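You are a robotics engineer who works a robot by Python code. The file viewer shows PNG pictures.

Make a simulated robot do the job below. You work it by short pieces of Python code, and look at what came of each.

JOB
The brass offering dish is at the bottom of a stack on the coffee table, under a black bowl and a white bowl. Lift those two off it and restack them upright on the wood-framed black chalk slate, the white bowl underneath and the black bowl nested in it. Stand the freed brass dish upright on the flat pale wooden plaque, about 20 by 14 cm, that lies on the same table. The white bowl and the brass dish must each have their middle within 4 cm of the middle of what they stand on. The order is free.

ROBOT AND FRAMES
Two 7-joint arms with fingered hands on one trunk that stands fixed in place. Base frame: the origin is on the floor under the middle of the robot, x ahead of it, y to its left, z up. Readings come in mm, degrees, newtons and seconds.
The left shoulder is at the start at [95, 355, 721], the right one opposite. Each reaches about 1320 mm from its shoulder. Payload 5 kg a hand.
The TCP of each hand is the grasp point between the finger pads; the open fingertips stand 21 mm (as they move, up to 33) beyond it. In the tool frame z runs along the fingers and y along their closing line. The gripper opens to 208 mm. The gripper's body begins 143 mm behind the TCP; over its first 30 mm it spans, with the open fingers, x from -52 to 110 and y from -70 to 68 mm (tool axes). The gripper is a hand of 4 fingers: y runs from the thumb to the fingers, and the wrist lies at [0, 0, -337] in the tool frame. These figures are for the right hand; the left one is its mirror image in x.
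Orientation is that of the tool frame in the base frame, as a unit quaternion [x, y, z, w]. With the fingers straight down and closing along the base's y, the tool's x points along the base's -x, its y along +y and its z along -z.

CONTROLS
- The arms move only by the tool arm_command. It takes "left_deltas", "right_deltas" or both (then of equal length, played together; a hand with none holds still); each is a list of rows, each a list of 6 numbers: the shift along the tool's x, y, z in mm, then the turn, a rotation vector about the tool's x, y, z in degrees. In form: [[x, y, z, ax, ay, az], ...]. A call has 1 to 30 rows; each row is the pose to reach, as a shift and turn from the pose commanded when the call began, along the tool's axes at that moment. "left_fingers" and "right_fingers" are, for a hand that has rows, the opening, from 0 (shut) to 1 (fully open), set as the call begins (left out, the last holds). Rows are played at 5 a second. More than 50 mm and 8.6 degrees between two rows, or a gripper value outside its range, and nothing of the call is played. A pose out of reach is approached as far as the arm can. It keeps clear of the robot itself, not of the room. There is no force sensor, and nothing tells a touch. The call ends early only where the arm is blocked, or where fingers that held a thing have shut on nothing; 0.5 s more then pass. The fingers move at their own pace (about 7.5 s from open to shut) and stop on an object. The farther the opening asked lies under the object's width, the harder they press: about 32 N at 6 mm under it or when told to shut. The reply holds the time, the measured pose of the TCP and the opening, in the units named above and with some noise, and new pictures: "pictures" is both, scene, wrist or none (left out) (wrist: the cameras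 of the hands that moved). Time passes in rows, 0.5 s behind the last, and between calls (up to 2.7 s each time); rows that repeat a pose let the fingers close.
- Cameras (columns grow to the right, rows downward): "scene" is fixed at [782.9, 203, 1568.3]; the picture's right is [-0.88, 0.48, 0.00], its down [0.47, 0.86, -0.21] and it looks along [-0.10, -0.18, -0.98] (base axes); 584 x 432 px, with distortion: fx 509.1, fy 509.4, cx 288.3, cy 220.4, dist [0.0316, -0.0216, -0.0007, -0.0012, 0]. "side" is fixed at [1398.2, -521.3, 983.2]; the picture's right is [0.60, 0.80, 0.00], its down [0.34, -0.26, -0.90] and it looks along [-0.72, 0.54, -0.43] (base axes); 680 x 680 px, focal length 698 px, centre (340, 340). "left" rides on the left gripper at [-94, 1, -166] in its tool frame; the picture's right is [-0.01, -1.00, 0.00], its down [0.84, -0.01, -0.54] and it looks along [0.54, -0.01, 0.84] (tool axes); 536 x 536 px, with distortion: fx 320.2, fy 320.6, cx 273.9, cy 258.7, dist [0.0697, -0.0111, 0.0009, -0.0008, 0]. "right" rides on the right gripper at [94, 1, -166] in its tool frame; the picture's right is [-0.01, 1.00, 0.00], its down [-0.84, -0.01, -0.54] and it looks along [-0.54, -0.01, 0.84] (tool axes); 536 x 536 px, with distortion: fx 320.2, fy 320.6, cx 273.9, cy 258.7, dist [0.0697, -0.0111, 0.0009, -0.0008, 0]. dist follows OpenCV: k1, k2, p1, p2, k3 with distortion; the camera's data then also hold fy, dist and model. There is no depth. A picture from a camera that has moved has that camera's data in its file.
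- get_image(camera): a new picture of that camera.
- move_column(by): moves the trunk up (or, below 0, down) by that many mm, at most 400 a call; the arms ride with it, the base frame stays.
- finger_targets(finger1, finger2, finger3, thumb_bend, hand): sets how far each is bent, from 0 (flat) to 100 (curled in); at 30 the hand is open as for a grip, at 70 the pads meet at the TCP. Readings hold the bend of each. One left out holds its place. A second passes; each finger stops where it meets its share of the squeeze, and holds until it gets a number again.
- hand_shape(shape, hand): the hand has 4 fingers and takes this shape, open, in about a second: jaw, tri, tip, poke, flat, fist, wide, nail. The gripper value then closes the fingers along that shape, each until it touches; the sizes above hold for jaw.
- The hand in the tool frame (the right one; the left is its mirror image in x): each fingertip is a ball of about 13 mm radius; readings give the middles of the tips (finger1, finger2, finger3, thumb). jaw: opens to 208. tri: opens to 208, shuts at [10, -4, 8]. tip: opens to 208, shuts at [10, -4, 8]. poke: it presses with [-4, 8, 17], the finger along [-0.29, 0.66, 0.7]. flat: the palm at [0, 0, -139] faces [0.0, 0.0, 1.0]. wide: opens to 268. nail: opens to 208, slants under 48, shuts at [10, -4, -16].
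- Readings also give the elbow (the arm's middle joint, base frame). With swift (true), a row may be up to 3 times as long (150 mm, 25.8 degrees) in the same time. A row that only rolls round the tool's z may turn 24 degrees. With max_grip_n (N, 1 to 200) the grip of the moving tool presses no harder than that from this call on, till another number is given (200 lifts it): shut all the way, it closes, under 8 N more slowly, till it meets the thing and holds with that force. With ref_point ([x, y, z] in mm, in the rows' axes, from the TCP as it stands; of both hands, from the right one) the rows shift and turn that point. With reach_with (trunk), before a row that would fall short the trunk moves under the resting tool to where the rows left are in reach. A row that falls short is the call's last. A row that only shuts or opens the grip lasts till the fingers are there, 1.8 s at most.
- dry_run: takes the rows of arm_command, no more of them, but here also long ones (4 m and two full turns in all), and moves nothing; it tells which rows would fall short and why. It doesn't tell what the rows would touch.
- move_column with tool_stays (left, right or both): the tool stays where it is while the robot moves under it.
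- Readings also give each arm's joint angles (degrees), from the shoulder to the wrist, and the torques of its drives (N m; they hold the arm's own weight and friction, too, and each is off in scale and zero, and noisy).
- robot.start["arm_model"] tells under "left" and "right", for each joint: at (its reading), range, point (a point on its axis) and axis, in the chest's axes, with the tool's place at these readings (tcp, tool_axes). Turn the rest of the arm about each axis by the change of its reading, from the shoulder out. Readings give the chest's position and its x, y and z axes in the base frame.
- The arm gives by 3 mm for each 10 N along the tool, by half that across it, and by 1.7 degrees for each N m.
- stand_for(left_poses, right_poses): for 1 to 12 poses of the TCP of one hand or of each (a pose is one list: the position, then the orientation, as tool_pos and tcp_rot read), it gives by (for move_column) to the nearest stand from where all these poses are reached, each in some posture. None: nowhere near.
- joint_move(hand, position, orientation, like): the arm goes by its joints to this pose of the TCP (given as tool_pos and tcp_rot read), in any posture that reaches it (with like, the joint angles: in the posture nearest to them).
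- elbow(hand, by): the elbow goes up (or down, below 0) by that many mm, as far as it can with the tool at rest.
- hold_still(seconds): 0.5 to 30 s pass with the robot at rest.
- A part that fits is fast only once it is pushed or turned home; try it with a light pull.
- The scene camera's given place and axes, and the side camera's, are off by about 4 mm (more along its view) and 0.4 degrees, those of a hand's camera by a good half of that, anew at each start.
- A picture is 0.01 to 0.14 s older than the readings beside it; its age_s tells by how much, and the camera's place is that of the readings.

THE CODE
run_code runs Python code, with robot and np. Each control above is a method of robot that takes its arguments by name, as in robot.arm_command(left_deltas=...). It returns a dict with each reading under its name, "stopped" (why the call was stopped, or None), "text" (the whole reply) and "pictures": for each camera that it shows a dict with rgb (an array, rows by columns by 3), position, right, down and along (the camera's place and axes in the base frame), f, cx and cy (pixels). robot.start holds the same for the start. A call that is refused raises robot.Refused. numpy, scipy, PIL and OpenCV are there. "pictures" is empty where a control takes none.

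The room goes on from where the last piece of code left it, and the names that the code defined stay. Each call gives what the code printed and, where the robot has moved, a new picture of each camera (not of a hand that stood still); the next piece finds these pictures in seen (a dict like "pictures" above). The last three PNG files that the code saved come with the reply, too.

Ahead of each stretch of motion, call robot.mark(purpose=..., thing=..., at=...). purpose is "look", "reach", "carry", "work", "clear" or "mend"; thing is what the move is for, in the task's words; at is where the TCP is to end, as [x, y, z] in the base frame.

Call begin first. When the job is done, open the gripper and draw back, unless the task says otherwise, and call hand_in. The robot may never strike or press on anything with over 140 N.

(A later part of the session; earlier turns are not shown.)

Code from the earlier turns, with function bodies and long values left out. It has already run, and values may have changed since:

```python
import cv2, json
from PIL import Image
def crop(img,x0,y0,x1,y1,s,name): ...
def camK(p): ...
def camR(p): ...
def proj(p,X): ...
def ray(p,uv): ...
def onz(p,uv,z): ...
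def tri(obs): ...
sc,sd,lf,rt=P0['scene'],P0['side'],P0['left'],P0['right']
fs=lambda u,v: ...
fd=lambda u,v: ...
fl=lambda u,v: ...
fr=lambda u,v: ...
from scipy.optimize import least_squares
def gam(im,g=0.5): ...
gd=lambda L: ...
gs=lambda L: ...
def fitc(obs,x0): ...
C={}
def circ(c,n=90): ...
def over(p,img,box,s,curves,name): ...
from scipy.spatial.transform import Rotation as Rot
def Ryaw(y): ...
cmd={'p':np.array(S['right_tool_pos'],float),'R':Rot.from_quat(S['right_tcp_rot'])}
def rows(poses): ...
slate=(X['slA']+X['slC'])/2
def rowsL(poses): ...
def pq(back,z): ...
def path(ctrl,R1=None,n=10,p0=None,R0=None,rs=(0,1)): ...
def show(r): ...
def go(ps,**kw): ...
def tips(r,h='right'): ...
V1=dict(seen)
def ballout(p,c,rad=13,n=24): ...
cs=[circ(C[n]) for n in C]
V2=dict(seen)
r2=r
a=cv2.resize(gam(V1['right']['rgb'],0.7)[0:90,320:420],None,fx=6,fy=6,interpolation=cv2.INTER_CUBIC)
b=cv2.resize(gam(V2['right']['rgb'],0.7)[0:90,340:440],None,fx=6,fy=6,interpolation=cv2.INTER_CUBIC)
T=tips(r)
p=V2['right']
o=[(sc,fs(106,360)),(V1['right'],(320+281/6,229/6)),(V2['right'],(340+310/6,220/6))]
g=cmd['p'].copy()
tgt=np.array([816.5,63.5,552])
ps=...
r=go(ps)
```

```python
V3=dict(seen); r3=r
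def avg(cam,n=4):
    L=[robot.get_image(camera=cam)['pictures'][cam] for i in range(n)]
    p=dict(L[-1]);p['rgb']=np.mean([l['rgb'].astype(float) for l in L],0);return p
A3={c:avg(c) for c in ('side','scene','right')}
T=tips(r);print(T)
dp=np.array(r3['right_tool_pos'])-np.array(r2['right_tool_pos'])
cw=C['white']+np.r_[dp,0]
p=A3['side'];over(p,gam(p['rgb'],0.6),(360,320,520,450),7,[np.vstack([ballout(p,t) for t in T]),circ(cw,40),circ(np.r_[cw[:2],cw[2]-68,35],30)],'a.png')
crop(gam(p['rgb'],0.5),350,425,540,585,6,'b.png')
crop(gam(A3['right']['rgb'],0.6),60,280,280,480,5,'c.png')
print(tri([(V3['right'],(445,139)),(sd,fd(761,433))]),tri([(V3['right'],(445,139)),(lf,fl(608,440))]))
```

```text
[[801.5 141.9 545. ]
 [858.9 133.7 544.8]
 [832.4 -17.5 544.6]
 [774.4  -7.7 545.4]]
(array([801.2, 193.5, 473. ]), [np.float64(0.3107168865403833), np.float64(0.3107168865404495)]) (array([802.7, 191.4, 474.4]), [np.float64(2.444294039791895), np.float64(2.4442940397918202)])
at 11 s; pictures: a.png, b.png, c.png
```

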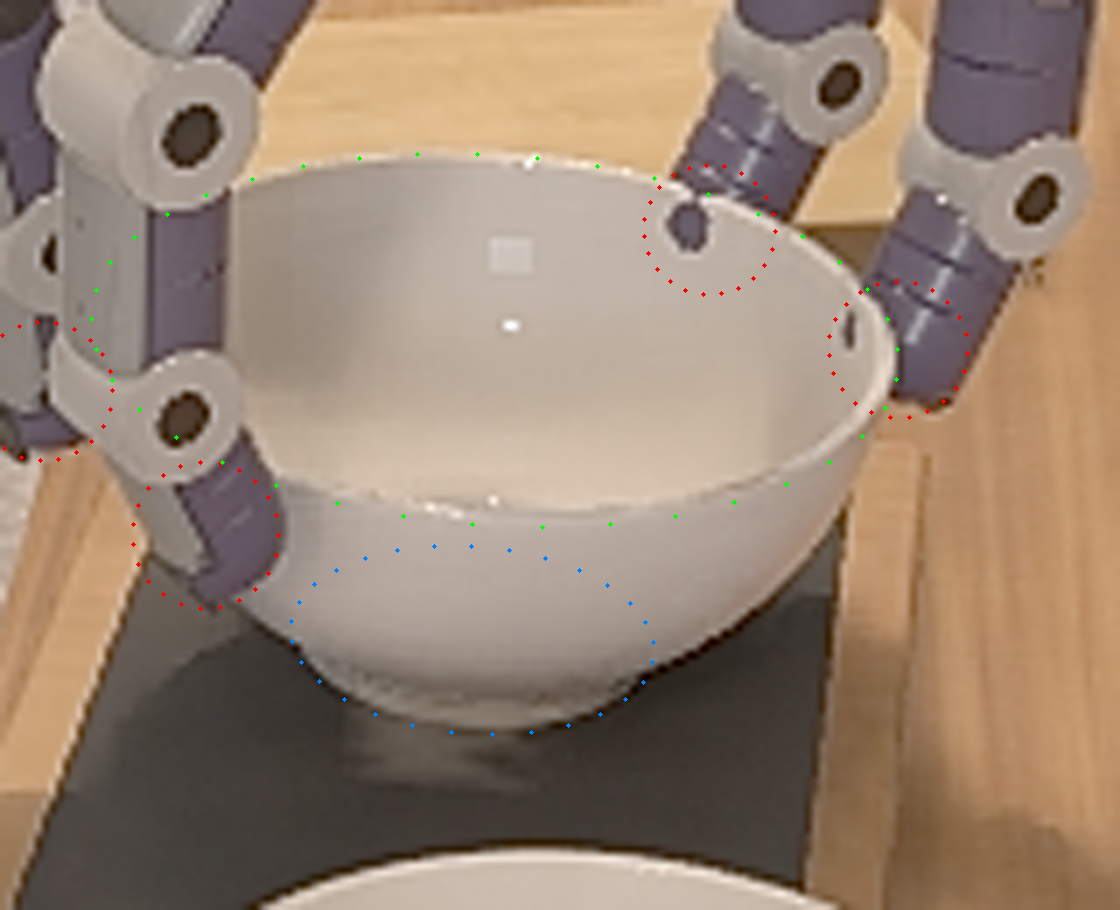

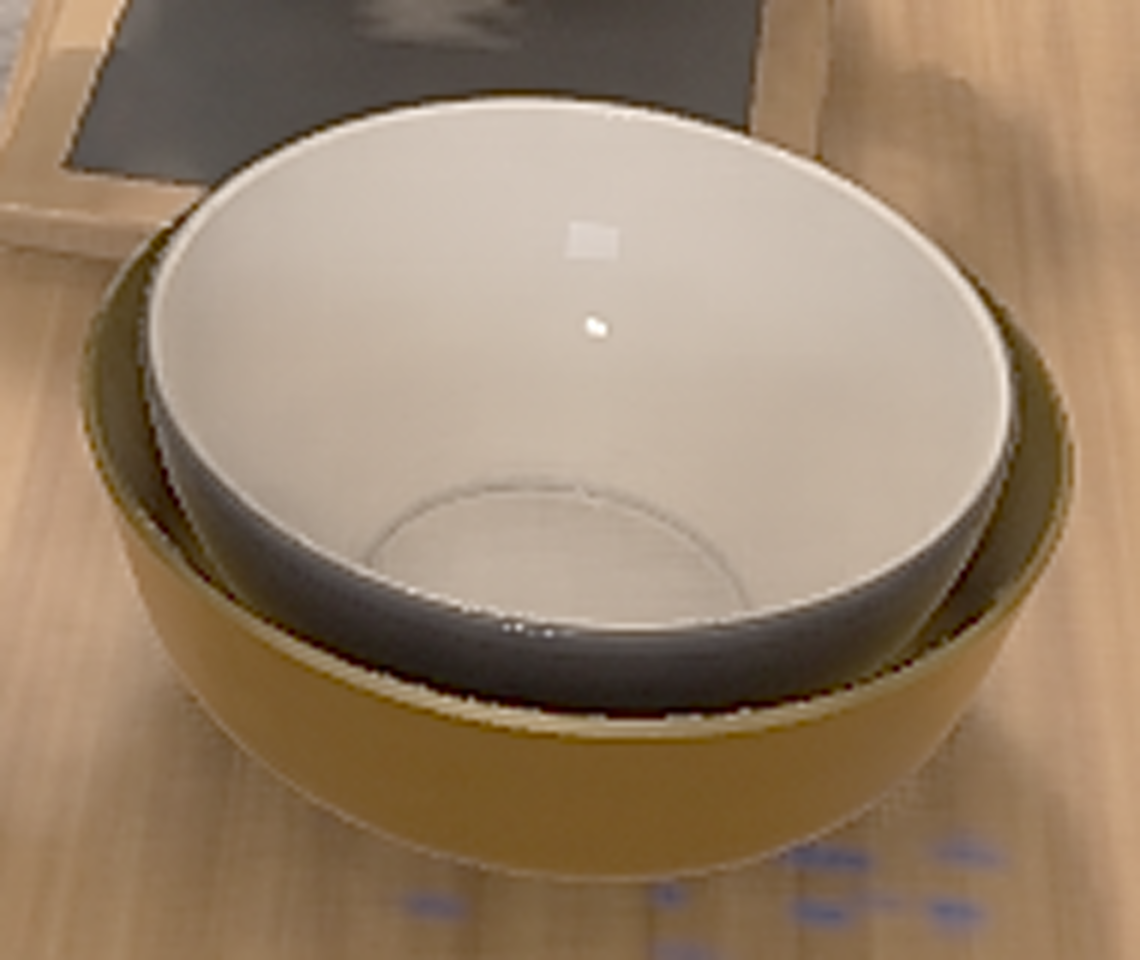

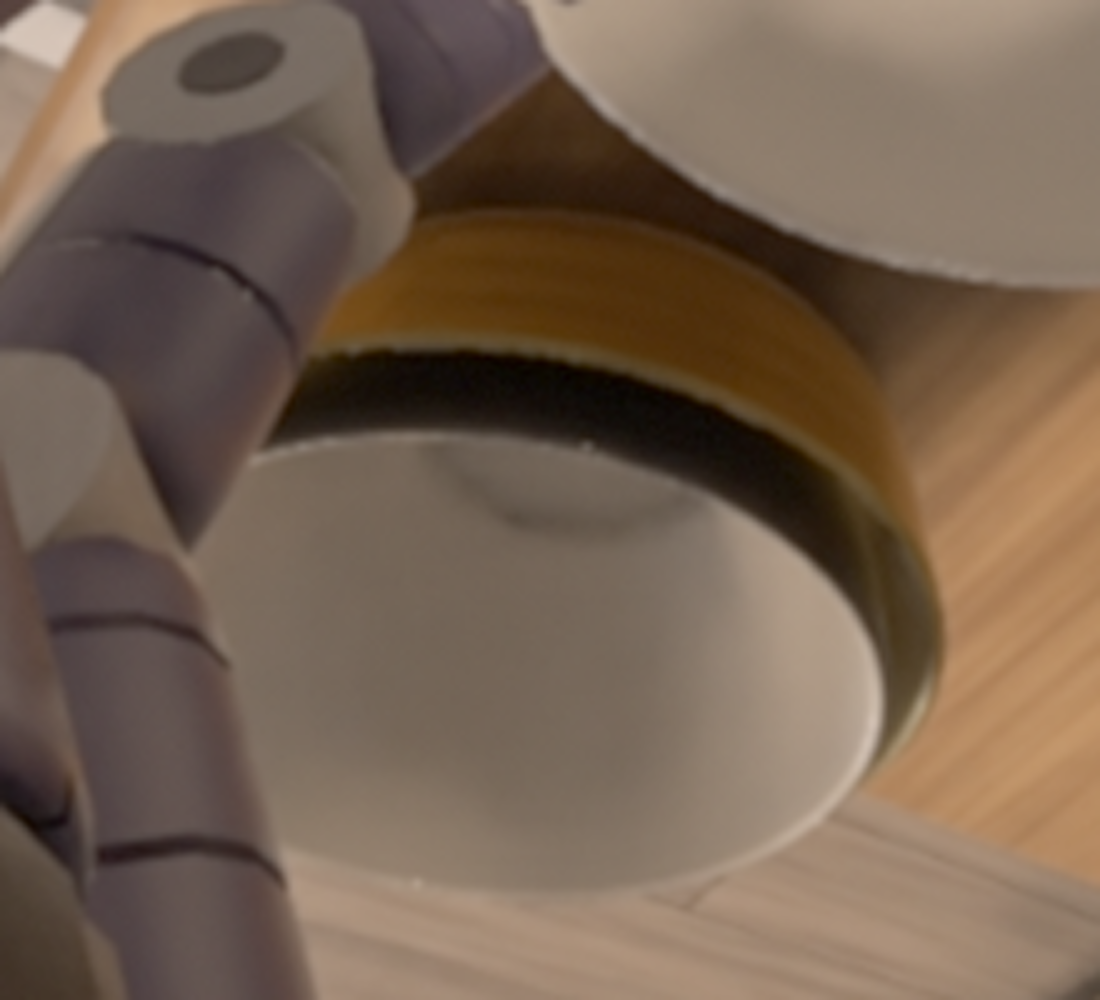

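```python
robot.mark(purpose='carry',thing='white bowl',at=[815,64,537])
r=go(path([(815,64.5,537)],n=5))
```

```text
t 12.1 stopped None pos [815.9  66.3 538.6] err [0.9 1.8 1.6] roterr [0.09, -0.24, 0.02] open 126.8
 tips [[29.1, 73.4, 7.8], [-28.9, 75.3, 8.2], [-29.0, -78.3, 8.4], [29.8, -78.7, 7.4]] bend [46.0, 46.0, 45.0, 46.0]
 q [124.3, 3.3, -96.9, 69.8, -72.5, 90.2, 165.4] tau [87.79, 8.12, 22.93, -6.42, -0.61, 0.49, -0.36] chest [76.4, 0.9, 726.4]
at 12 s; pictures: scene, right, side
```

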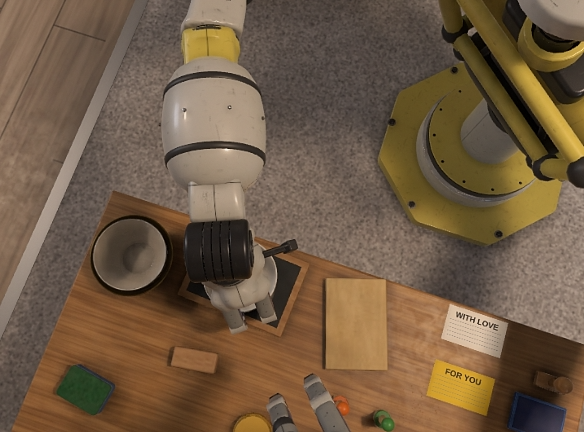

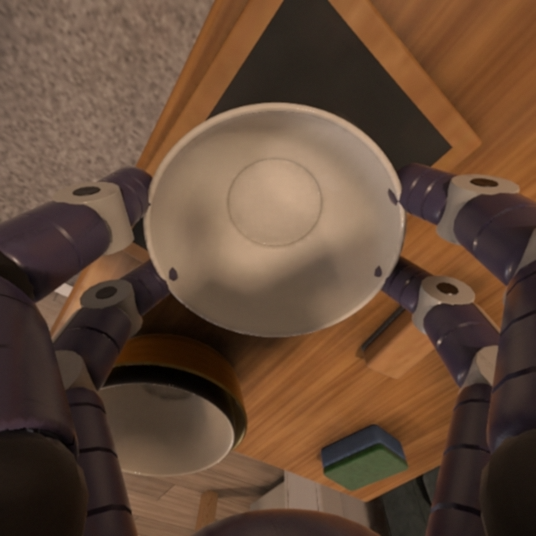

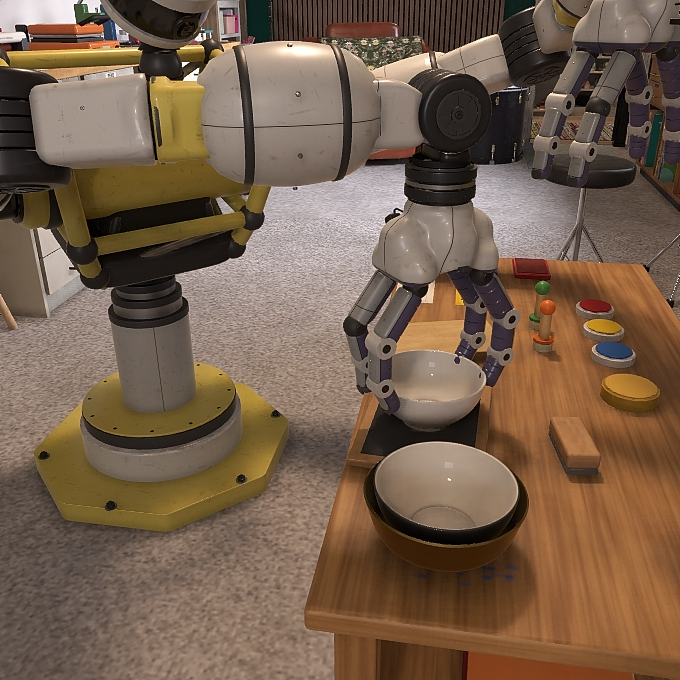

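```python
r=go(path([(815,64.5,534)],n=2))
p=robot.get_image(camera='side')['pictures']['side']
crop(gam(p['rgb'],0.5),360,330,520,460,7,'a.png')
```

```text
t 12.6 stopped None pos [816.   66.2 538.2] err [1.  1.7 4.2] roterr [0.1, -0.12, 0.02] open 126.6
 tips [[29.1, 73.4, 7.8], [-28.9, 75.3, 8.2], [-29.0, -78.3, 8.4], [29.8, -78.7, 7.4]] bend [46.0, 46.0, 45.0, 46.0]
 q [124.2, 3.3, -96.9, 69.6, -72.5, 90.3, 165.2] tau [78.15, 5.21, 20.32, -5.99, 0.02, 0.14, -0.65] chest [76.2, 0.9, 726.5]
at 13 s; pictures: scene, side, a.png
```

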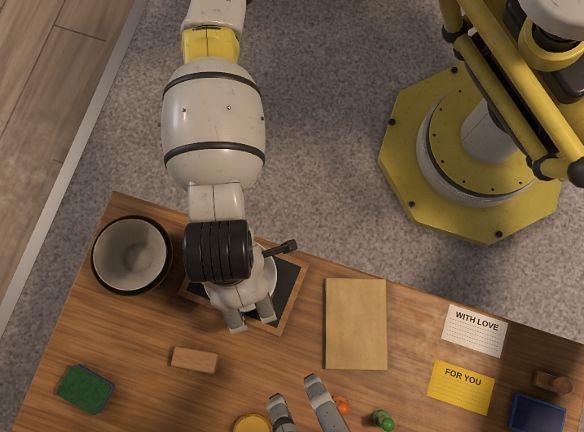

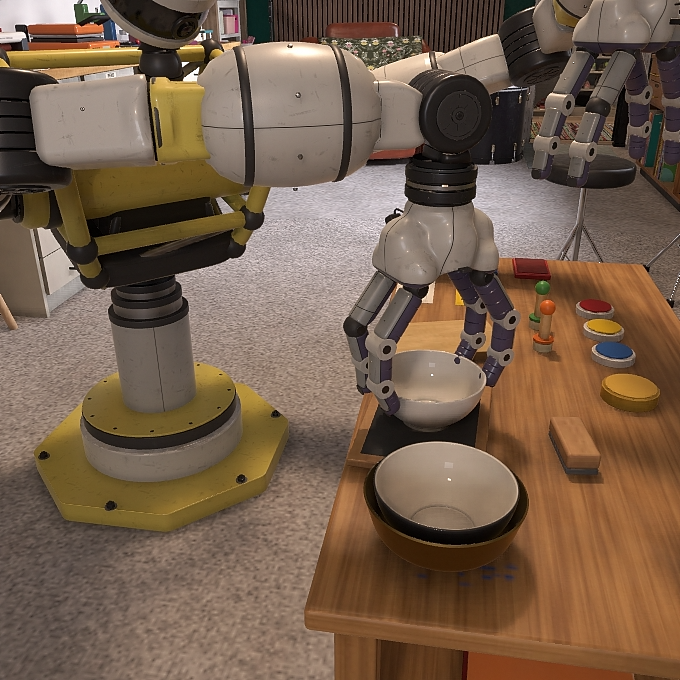

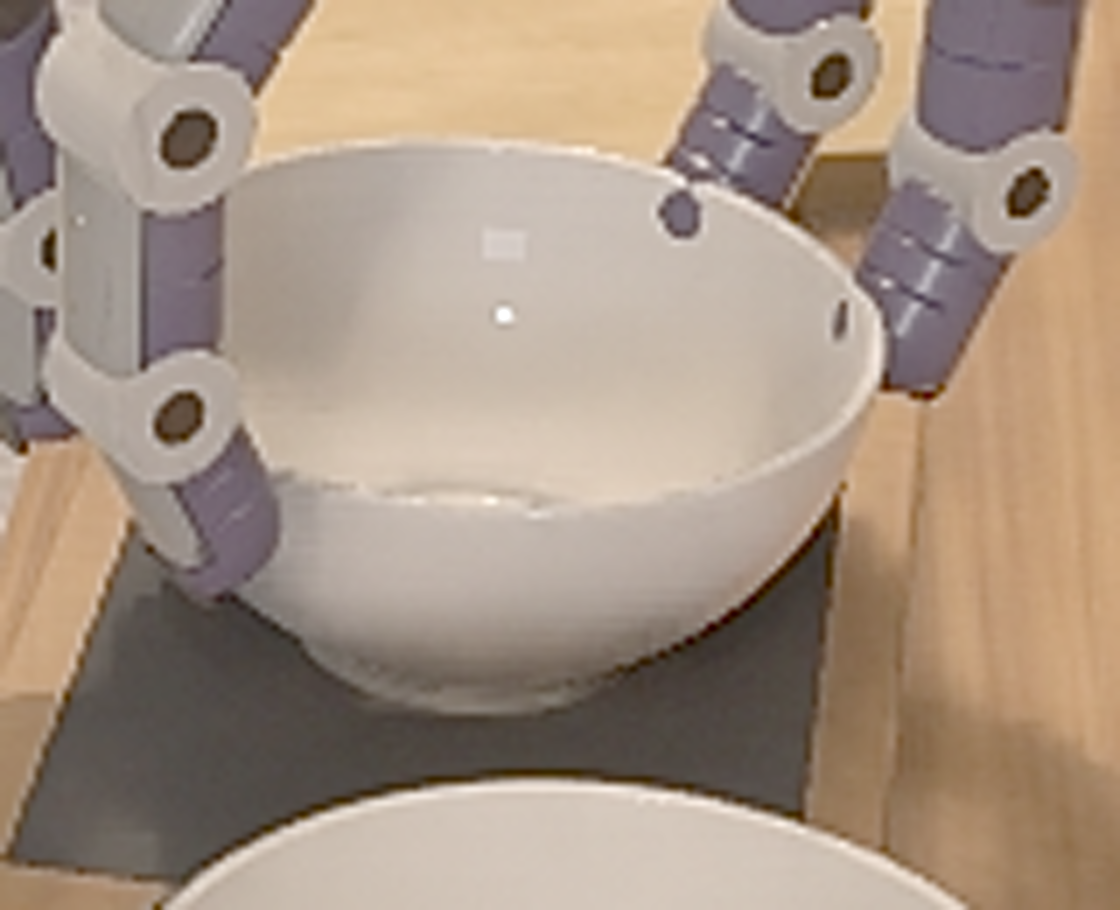

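```python
robot.mark(purpose='clear',thing='white bowl',at=[815,64,580])
r=go([(np.array([815,64,537.5]),cmd['R'])],right_fingers=0.76)
robot.mark(purpose='reach',thing='black bowl',at=[992,-81,548])
ps=path([(815,63.5,565),(815,63.5,595),(860,27,600),(960,-55,600),(992,-81.5,592),(992,-81.5,570)],Ryaw(-25),n=14,rs=(0.25,0.9))
robot.dry_run(right_deltas=rows(ps))
r=go(ps)
```

```text
t 13.3 stopped None pos [816.1  63.8 537.7] err [ 1.1 -0.2  0.2] roterr [-0.02, -0.23, 0.02] open 132.9
 tips [[28.8, 78.4, 8.1], [-29.4, 79.9, 8.5], [-28.5, -82.6, 9.2], [29.8, -82.9, 8.0]] bend [45.0, 44.0, 43.0, 45.0]
 q [124.2, 3.4, -97.0, 69.9, -72.6, 90.2, 165.4] tau [88.2, 8.61, 22.04, -4.86, -0.03, 0.31, -0.58] chest [76.6, 0.9, 726.1]
t 16.9 stopped None pos [991.7 -80.5 570.3] err [-0.3  1.   0.3] roterr [0.17, -0.27, 0.18] open 155.3
 tips [[29.0, 92.0, 9.3], [-29.3, 92.0, 9.5], [-28.2, -92.3, 8.2], [29.5, -92.3, 7.8]] bend [39.0, 39.0, 40.0, 41.0]
 q [122.3, 0.7, -98.9, 36.7, -74.2, 96.3, 150.6] tau [98.78, 4.12, 14.24, -4.53, -0.2, 0.04, -0.57] chest [76.4, 0.9, 726.3]
at 17 s; pictures: scene, right, side
```

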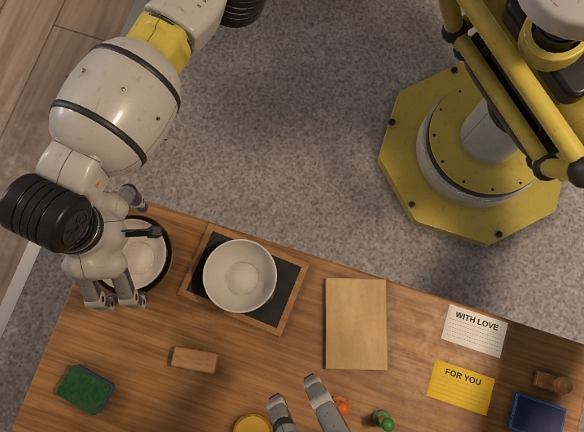

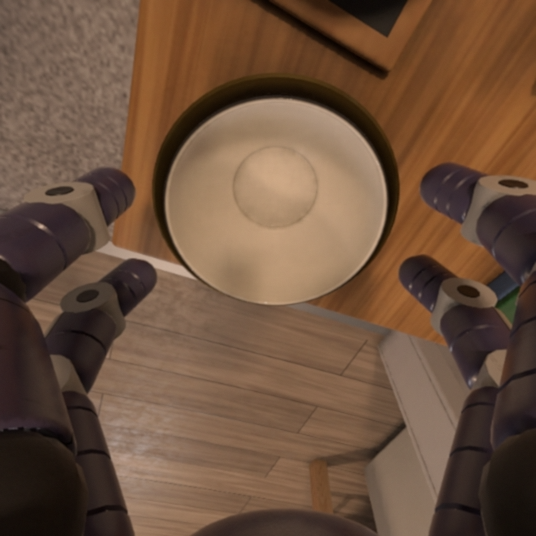

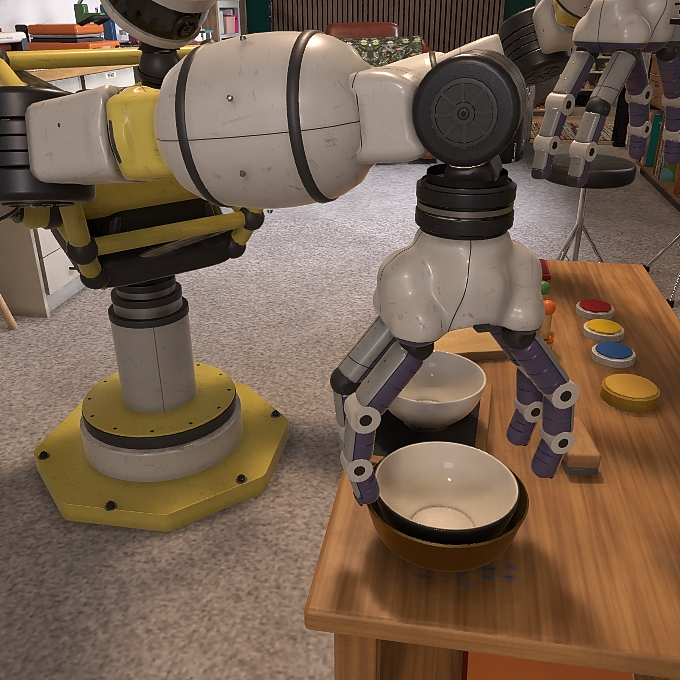

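```python
V4=dict(seen); r4=r
A4={c:avg(c) for c in ('side','scene','right')}
T=tips(r);print(T)
p=A4['right'];over(p,gam(p['rgb'],0.5),(135,55,425,325),4,[circ(C['black'],50),circ(C['brass'],50)],'a.png')
p=A4['side'];over(p,gam(p['rgb'],0.5),(335,410,575,590),5,[circ(C['black'],50),circ(C['brass'],50),np.vstack([ballout(p,t) for t in T])],'b.png')
cw=np.array([817.5,65,541,74.5])
p=A4['scene'];over(p,gam(p['rgb'],0.7),(170,215,320,345),7,[circ(cw,50),np.array([slate,slate])],'c.png')
```

```text
[[1004.    15.2  561.4]
 [1057.    -9.3  561.3]
 [ 978.6 -176.1  561.7]
 [ 926.2 -151.9  562. ]]
at 17 s; pictures: a.png, b.png, c.png
```

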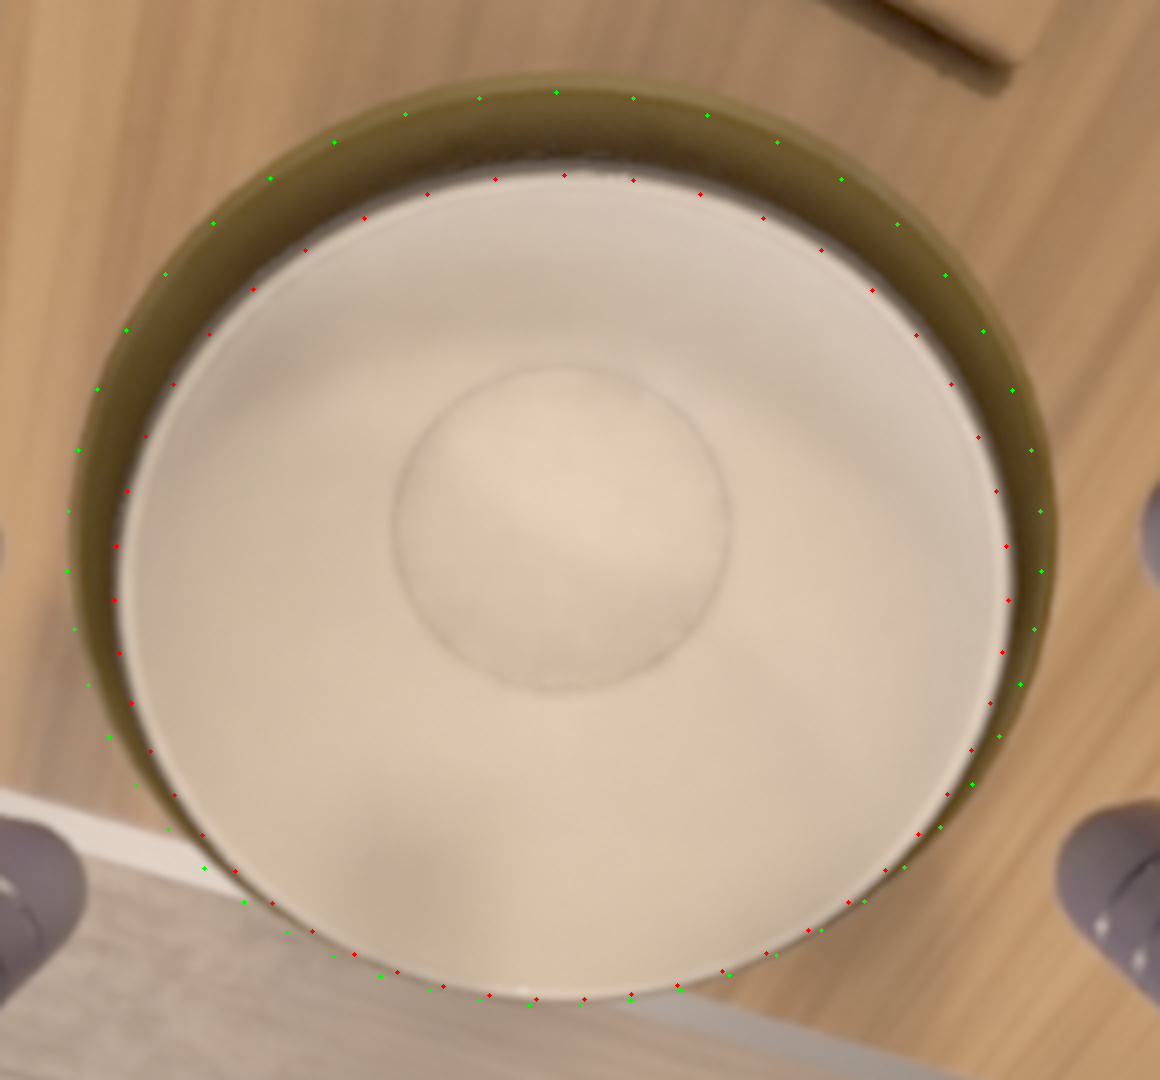

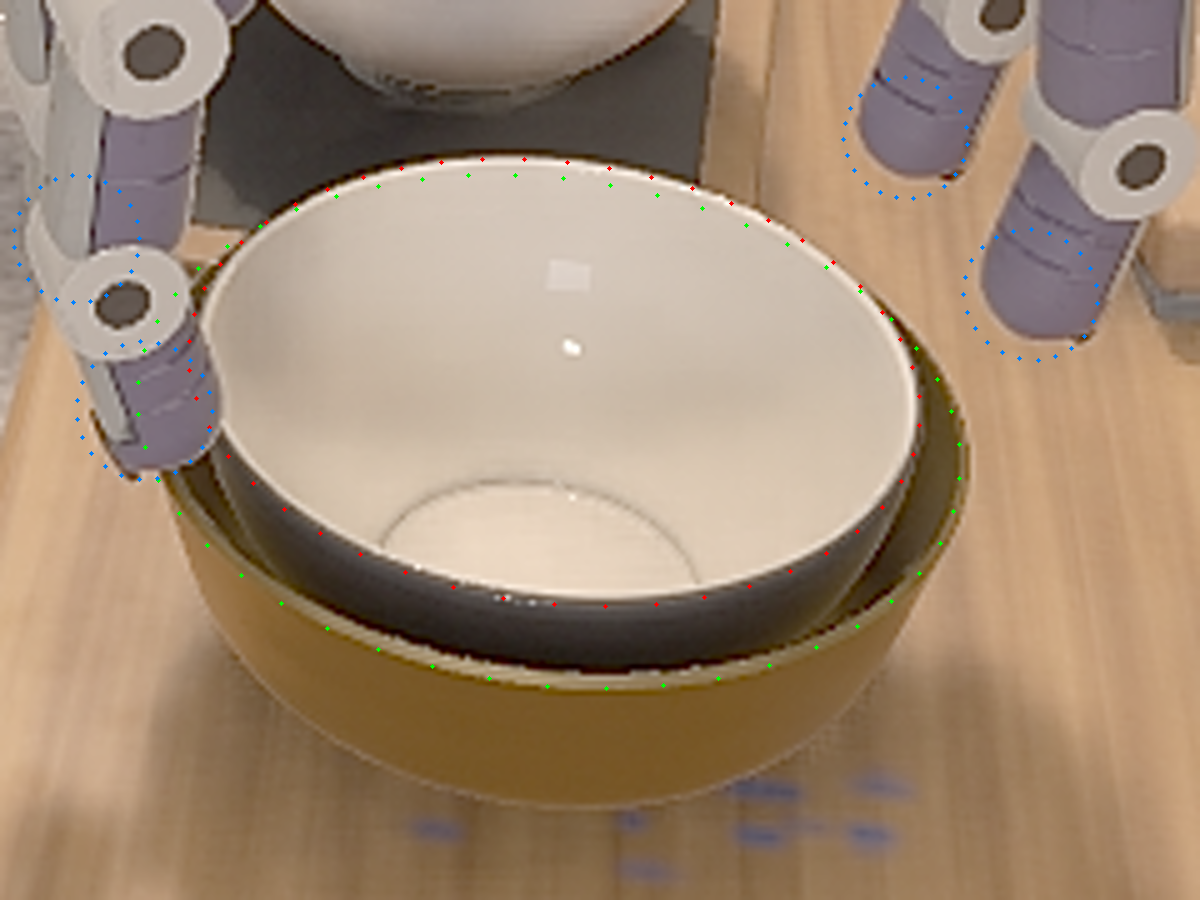

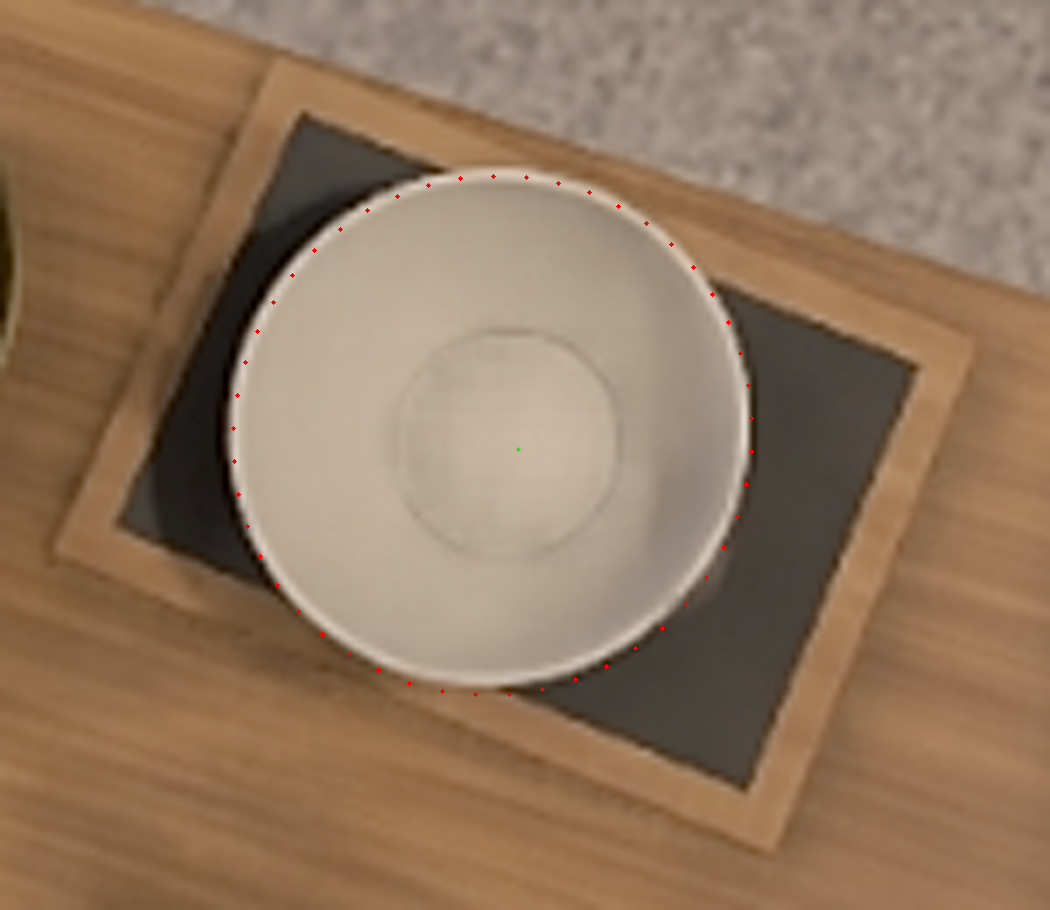

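```python
def fitr(obs,x0,rad):
    def res(x):
        out=[]
        for p,uv in obs:
            Q=onz(p,uv,x[2]); out+=list(np.hypot(Q[:,0]-x[0],Q[:,1]-x[1])-rad)
        return np.array(out)
    s=least_squares(res,x0); return s.x,round(float(np.std(s.fun)),2)
def totool(r,X): return Rot.from_quat(r['right_tcp_rot']).inv().apply(np.array(X)-np.array(r['right_tool_pos']))
h=lambda L:[(135+u/4,55+v/4) for u,v in L]
bk=h([(565,158),(700,180),(830,243),(930,335),(995,455),(1020,590),(990,740),(900,870),(770,962),(565,1003),(400,975),(270,905),(160,775),(110,590),(140,430),(240,285),(370,200)])
br=h([(560,70),(720,97),(860,175),(970,290),(1035,420),(1059,545),(1035,690),(975,800),(70,545),(95,400),(170,262),(290,150),(420,90),(100,700),(170,820)])
cb,e=fitr([(V4['right'],bk)],[992,-81,538],74.5);print('black',cb,e,totool(r4,cb))
for rad in (83.5,84.5,85.5):
    cbr,e=fitr([(V4['right'],br)],[992,-81,528],rad);print('brass',rad,cbr,e,totool(r4,cbr))
h2=lambda L:[(100+u/3,60+v/3) for u,v in L]
wv=h2([(525,126),(680,155),(800,230),(880,335),(917,480),(890,610),(800,745),(670,810),(525,829),(380,803),(260,735),(170,620),(137,485),(170,335),(260,222),(380,152)])
cwh,e=fitr([(V2['right'],wv)],[992,-81,562],74.5);print('white held',cwh,e,totool(r2,cwh))
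g2=lambda L:[(350+u/6,425+v/6) for u,v in L]
bks=g2([(143,330),(165,250),(240,168),(350,117),(530,93),(700,120),(830,170),(940,255),(1000,335),(1021,410)])
brs=g2([(82,380),(100,305),(140,252),(100,475),(170,572),(300,660),(450,716),(620,739),(780,725),(900,685),(1010,600),(1062,515),(1076,450),(1060,380),(1010,315)])
print(fitr([(sd,bks)],[992,-81,538],74.5),fitr([(sd,brs)],[992,-81,528],84.5))
print(fitc([(sd,bks),(V4['right'],bk)],[992,-81,538,74]),fitc([(sd,brs),(V4['right'],br)],[992,-81,528,84]))
```

```text
black [991.5 -78.3 542.5] 0.43 [ 1.2  1.8 27.8]
brass 83.5 [991.3 -78.3 532.4] 0.61 [ 1.4  1.6 37.9]
brass 84.5 [992.4 -78.8 530. ] 0.62 [ 0.2  1.6 40.4]
brass 85.5 [993.4 -79.3 527.5] 0.63 [-0.9  1.6 42.8]
white held [994.2 -79.4 565.2] 0.96 [-2.3  2.3 -4.5]
(array([991.6, -77.4, 537.7]), 0.78) (array([995.9, -81.5, 529.8]), 0.7)
(array([993.3, -79.1, 538.4,  75.7]), np.float64(0.8479458858624166)) (array([993.4, -79.1, 527.4,  85.3]), np.float64(0.721962049709476))
at 17 s; pictures: none, as the robot has not moved
```

```python
robot.mark(purpose='reach',thing='black bowl',at=[990,-81,546])
r=go(path([(990.4,-82,560),(990.4,-82,545.5)],n=6),right_fingers=0.695)
T=tips(r);print(T)
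p=avg('side');over(p,gam(p['rgb'],0.5),(335,410,575,590),5,[np.vstack([ballout(p,t) for t in T])],'b.png')
p=avg('right');crop(gam(p['rgb'],0.5),100,50,460,340,3,'a.png')
```

```text
t 18.5 stopped None pos [989.6 -80.7 546.4] err [-0.8  1.3  0.9] roterr [0.15, -0.39, 0.18] open 145.4
 tips [[28.9, 85.3, 9.4], [-29.3, 86.0, 8.6], [-28.8, -85.3, 9.1], [30.1, -85.2, 9.0]] bend [42.0, 42.0, 42.0, 42.0]
 q [121.1, 1.8, -99.2, 39.1, -74.7, 94.6, 151.8] tau [98.3, 2.66, 14.73, -3.5, -0.16, 0.23, -0.43] chest [76.4, 0.9, 726.4]
[[ 999.2    8.9  537.3]
 [1052.4  -14.9  538.4]
 [ 980.  -170.2  537. ]
 [ 926.6 -145.4  536.8]]
at 18 s; pictures: scene, right, side, b.png, a.png
```

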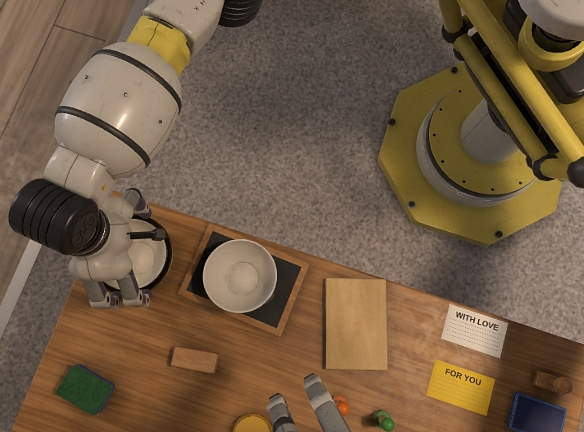

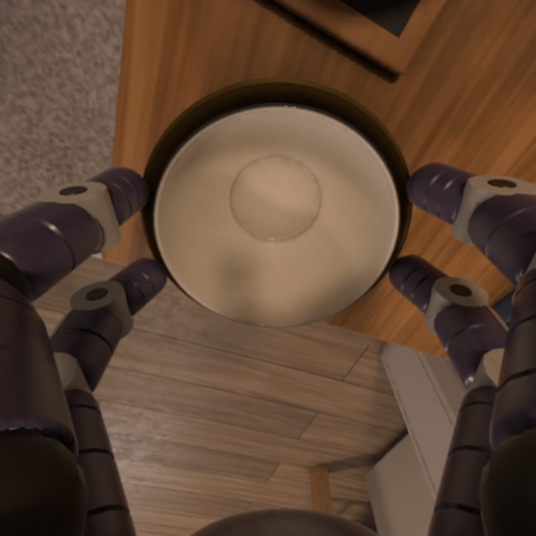

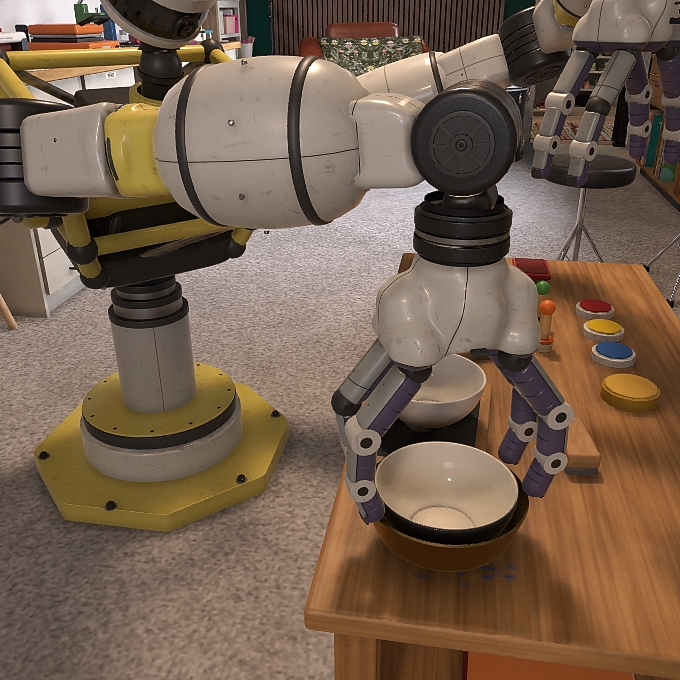

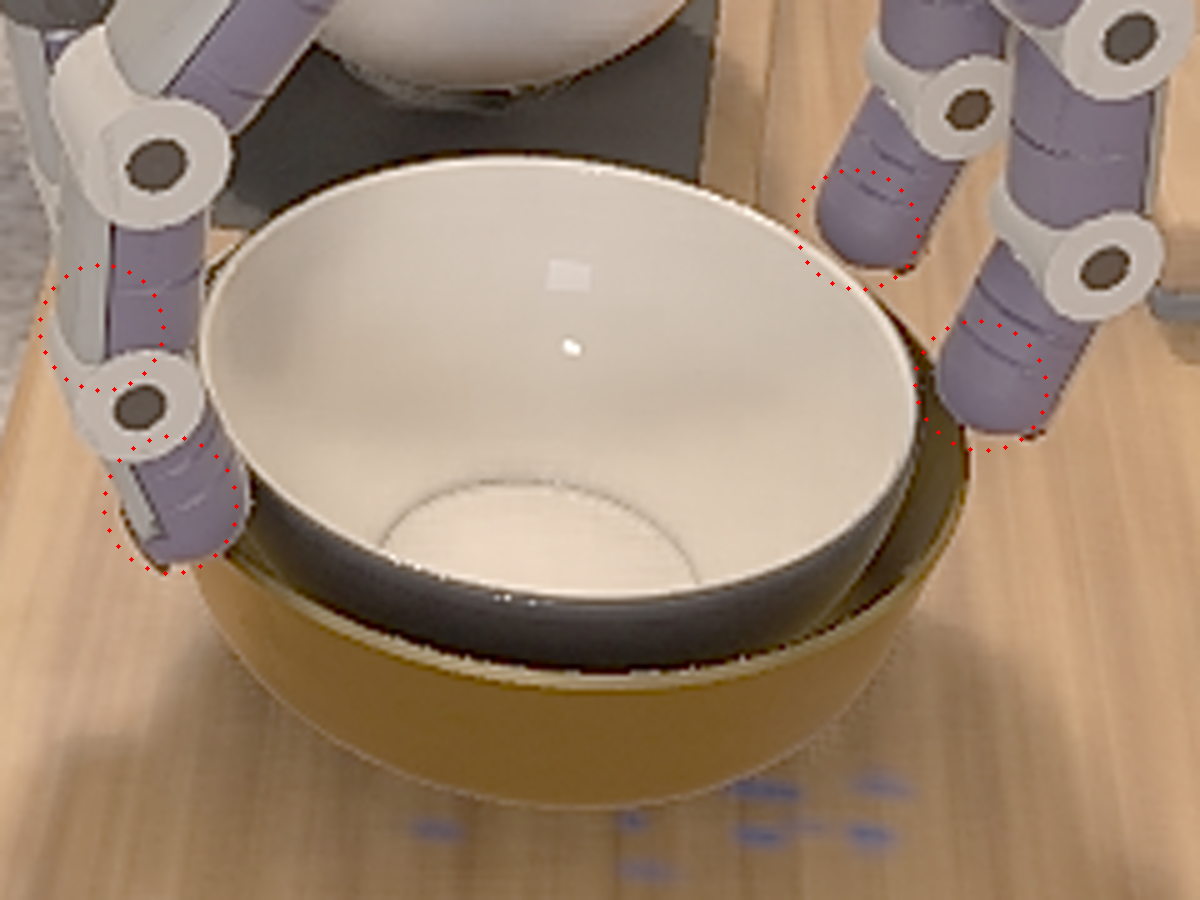

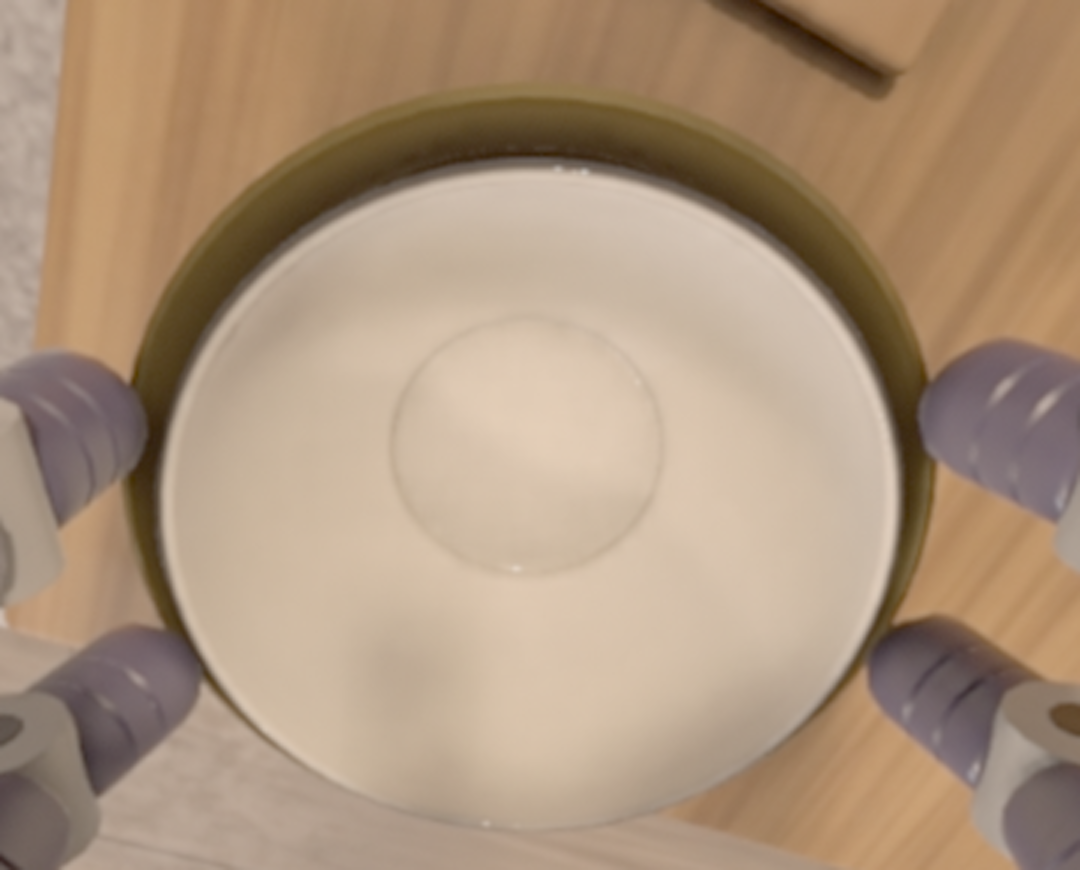

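```python
r=go(path([(990.4,-82.3,542.5)],n=3),right_fingers=0.665)
T=tips(r);print(T)
p=avg('side');over(p,gam(p['rgb'],0.5),(335,410,575,590),5,[np.vstack([ballout(p,t) for t in T])],'b.png')
p=avg('right');crop(gam(p['rgb'],0.5),100,50,460,340,3,'a.png')
```

```text
t 19.8 stopped None pos [990.9 -81.2 546. ] err [0.5 1.1 3.5] roterr [0.09, -0.14, 0.18] open 135.5
 tips [[29.0, 79.8, 9.6], [-28.8, 80.4, 8.8], [-29.4, -82.2, 7.4], [28.5, -80.8, 8.0]] bend [44.0, 44.0, 43.0, 44.0]
 q [121.0, 1.6, -99.3, 38.7, -74.7, 94.8, 151.6] tau [92.37, 3.09, 12.83, -2.36, 0.71, 0.17, -0.63] chest [76.2, 0.9, 726.4]
[[ 998.1    3.4  536.5]
 [1050.8  -20.3  537.4]
 [ 983.1 -168.1  538.4]
 [ 931.1 -142.6  537.8]]
at 20 s; pictures: scene, right, side, b.png, a.png
```

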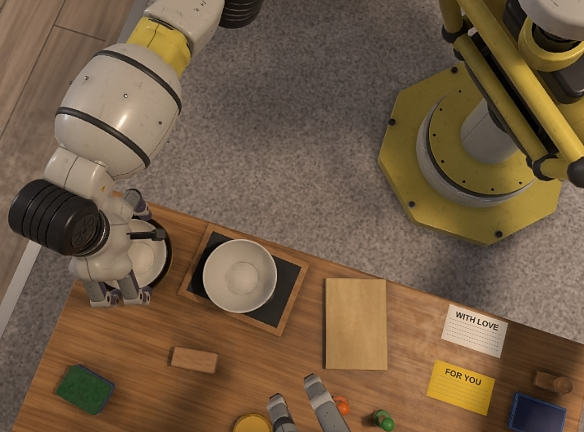

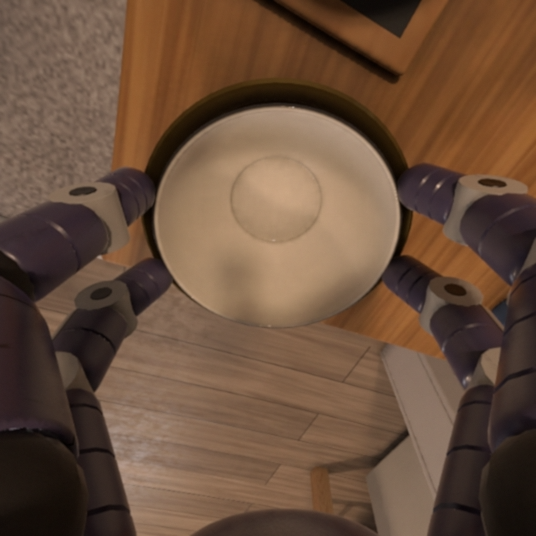

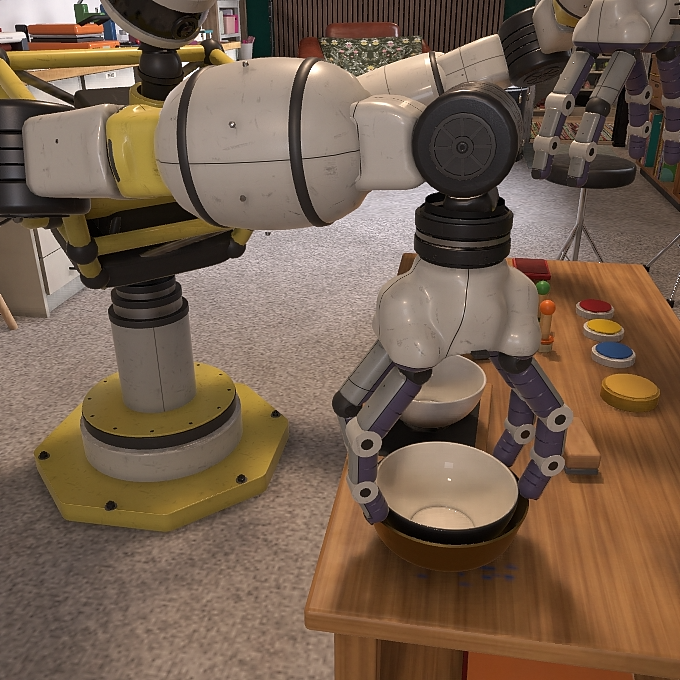

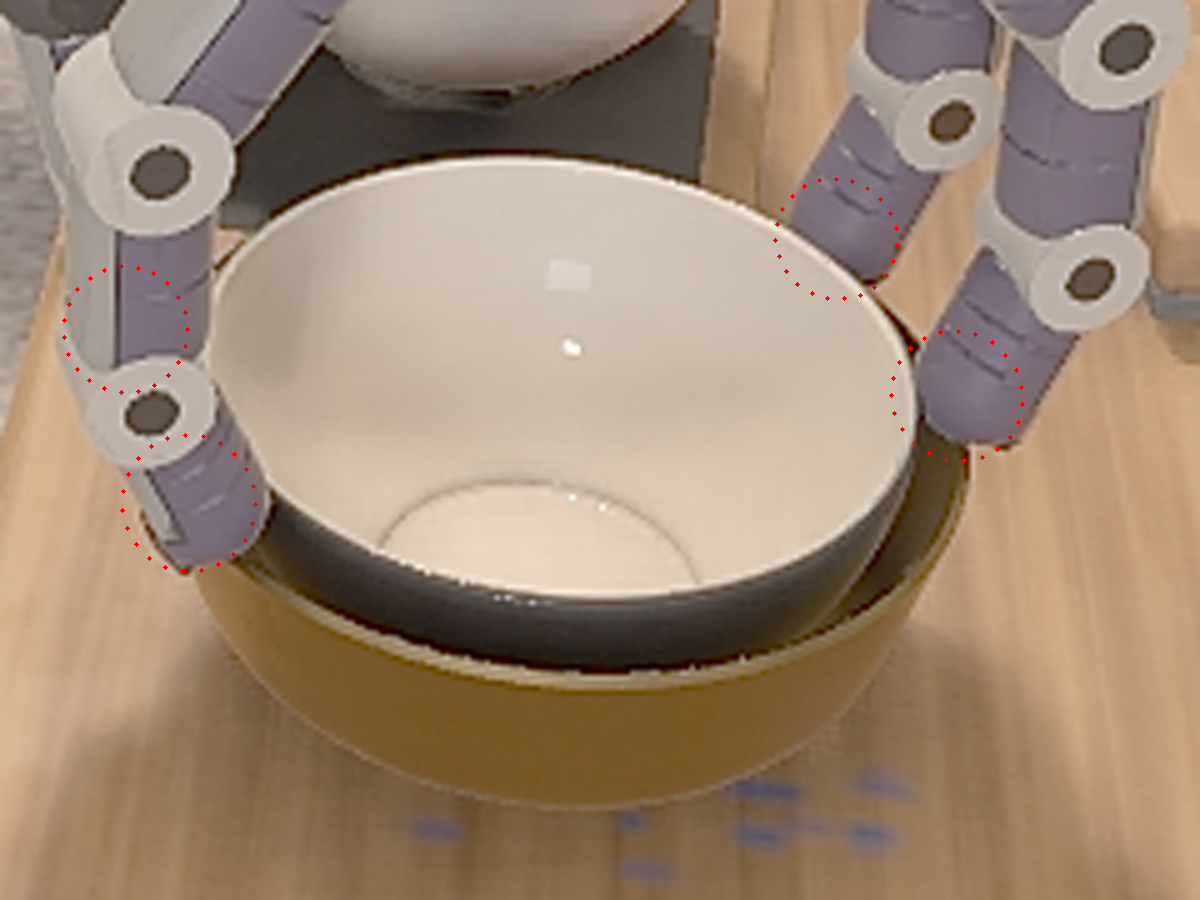

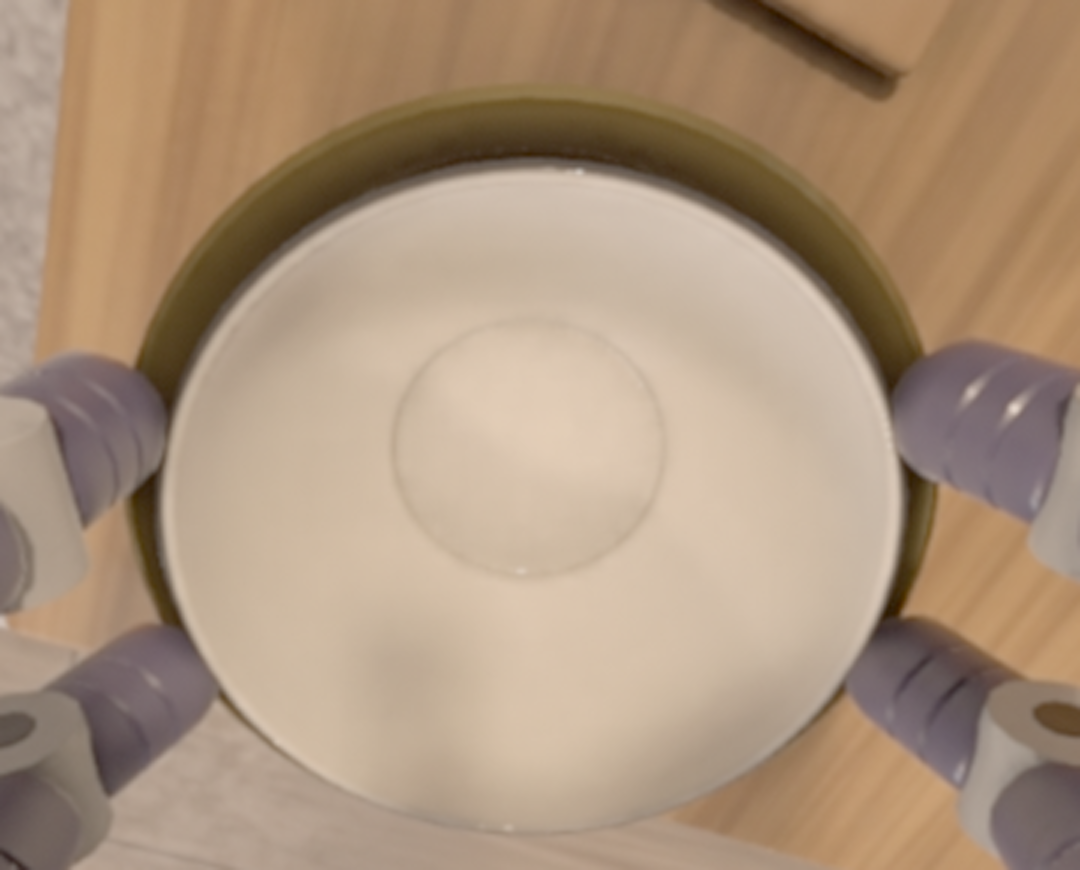

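```python
r=go([(cmd['p'],cmd['R'])],right_fingers=0,max_grip_n=22)
rb0=r; B0={c:avg(c,2) for c in ('side','right')}
if 115<r['right_opening']<137:
    robot.mark(purpose='carry',thing='black bowl',at=[816,64,572])
    r=go(path([(990.6,-82,558)],n=4))
B1={c:avg(c,2) for c in ('side','right')}
def two(a,b,box,s,name,g=0.55):
    x0,y0,x1,y1=box
    Image.fromarray(np.hstack([cv2.resize(gam(i['rgb'],g)[y0:y1,x0:x1],None,fx=s,fy=s,interpolation=cv2.INTER_CUBIC) for i in (a,b)])).save(name)
two(B0['side'],B1['side'],(345,410,565,590),4,'a.png')
two(B0['right'],B1['right'],(120,60,440,340),3,'b.png')
```

```text
t 20.6 stopped None pos [990.9 -81.4 545.8] err [0.5 0.9 3.3] roterr [0.09, -0.14, 0.18] open 132.9
 tips [[29.2, 78.2, 8.8], [-28.9, 79.9, 9.4], [-28.7, -80.5, 7.8], [30.2, -78.5, 8.3]] bend [45.0, 44.0, 44.0, 45.0]
 q [121.0, 1.6, -99.3, 38.7, -74.7, 94.8, 151.5] tau [91.41, 0.68, 12.98, -1.14, 0.28, 0.35, -0.45] chest [76.3, 0.9, 726.3]
t 21.8 stopped None pos [990.8 -81.7 559.2] err [0.2 0.3 1.2] roterr [0.09, -0.14, 0.18] open 132.3
 tips [[29.2, 78.2, 8.8], [-28.9, 79.9, 9.4], [-28.7, -79.1, 9.1], [30.2, -78.5, 8.3]] bend [45.0, 44.0, 44.0, 45.0]
 q [121.7, 1.2, -99.0, 37.9, -74.5, 95.7, 151.1] tau [101.92, 4.7, 14.74, -3.78, 0.02, 0.31, -0.44] chest [76.5, 0.9, 726.3]
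at 22 s; pictures: scene, right, side, a.png, b.png
```

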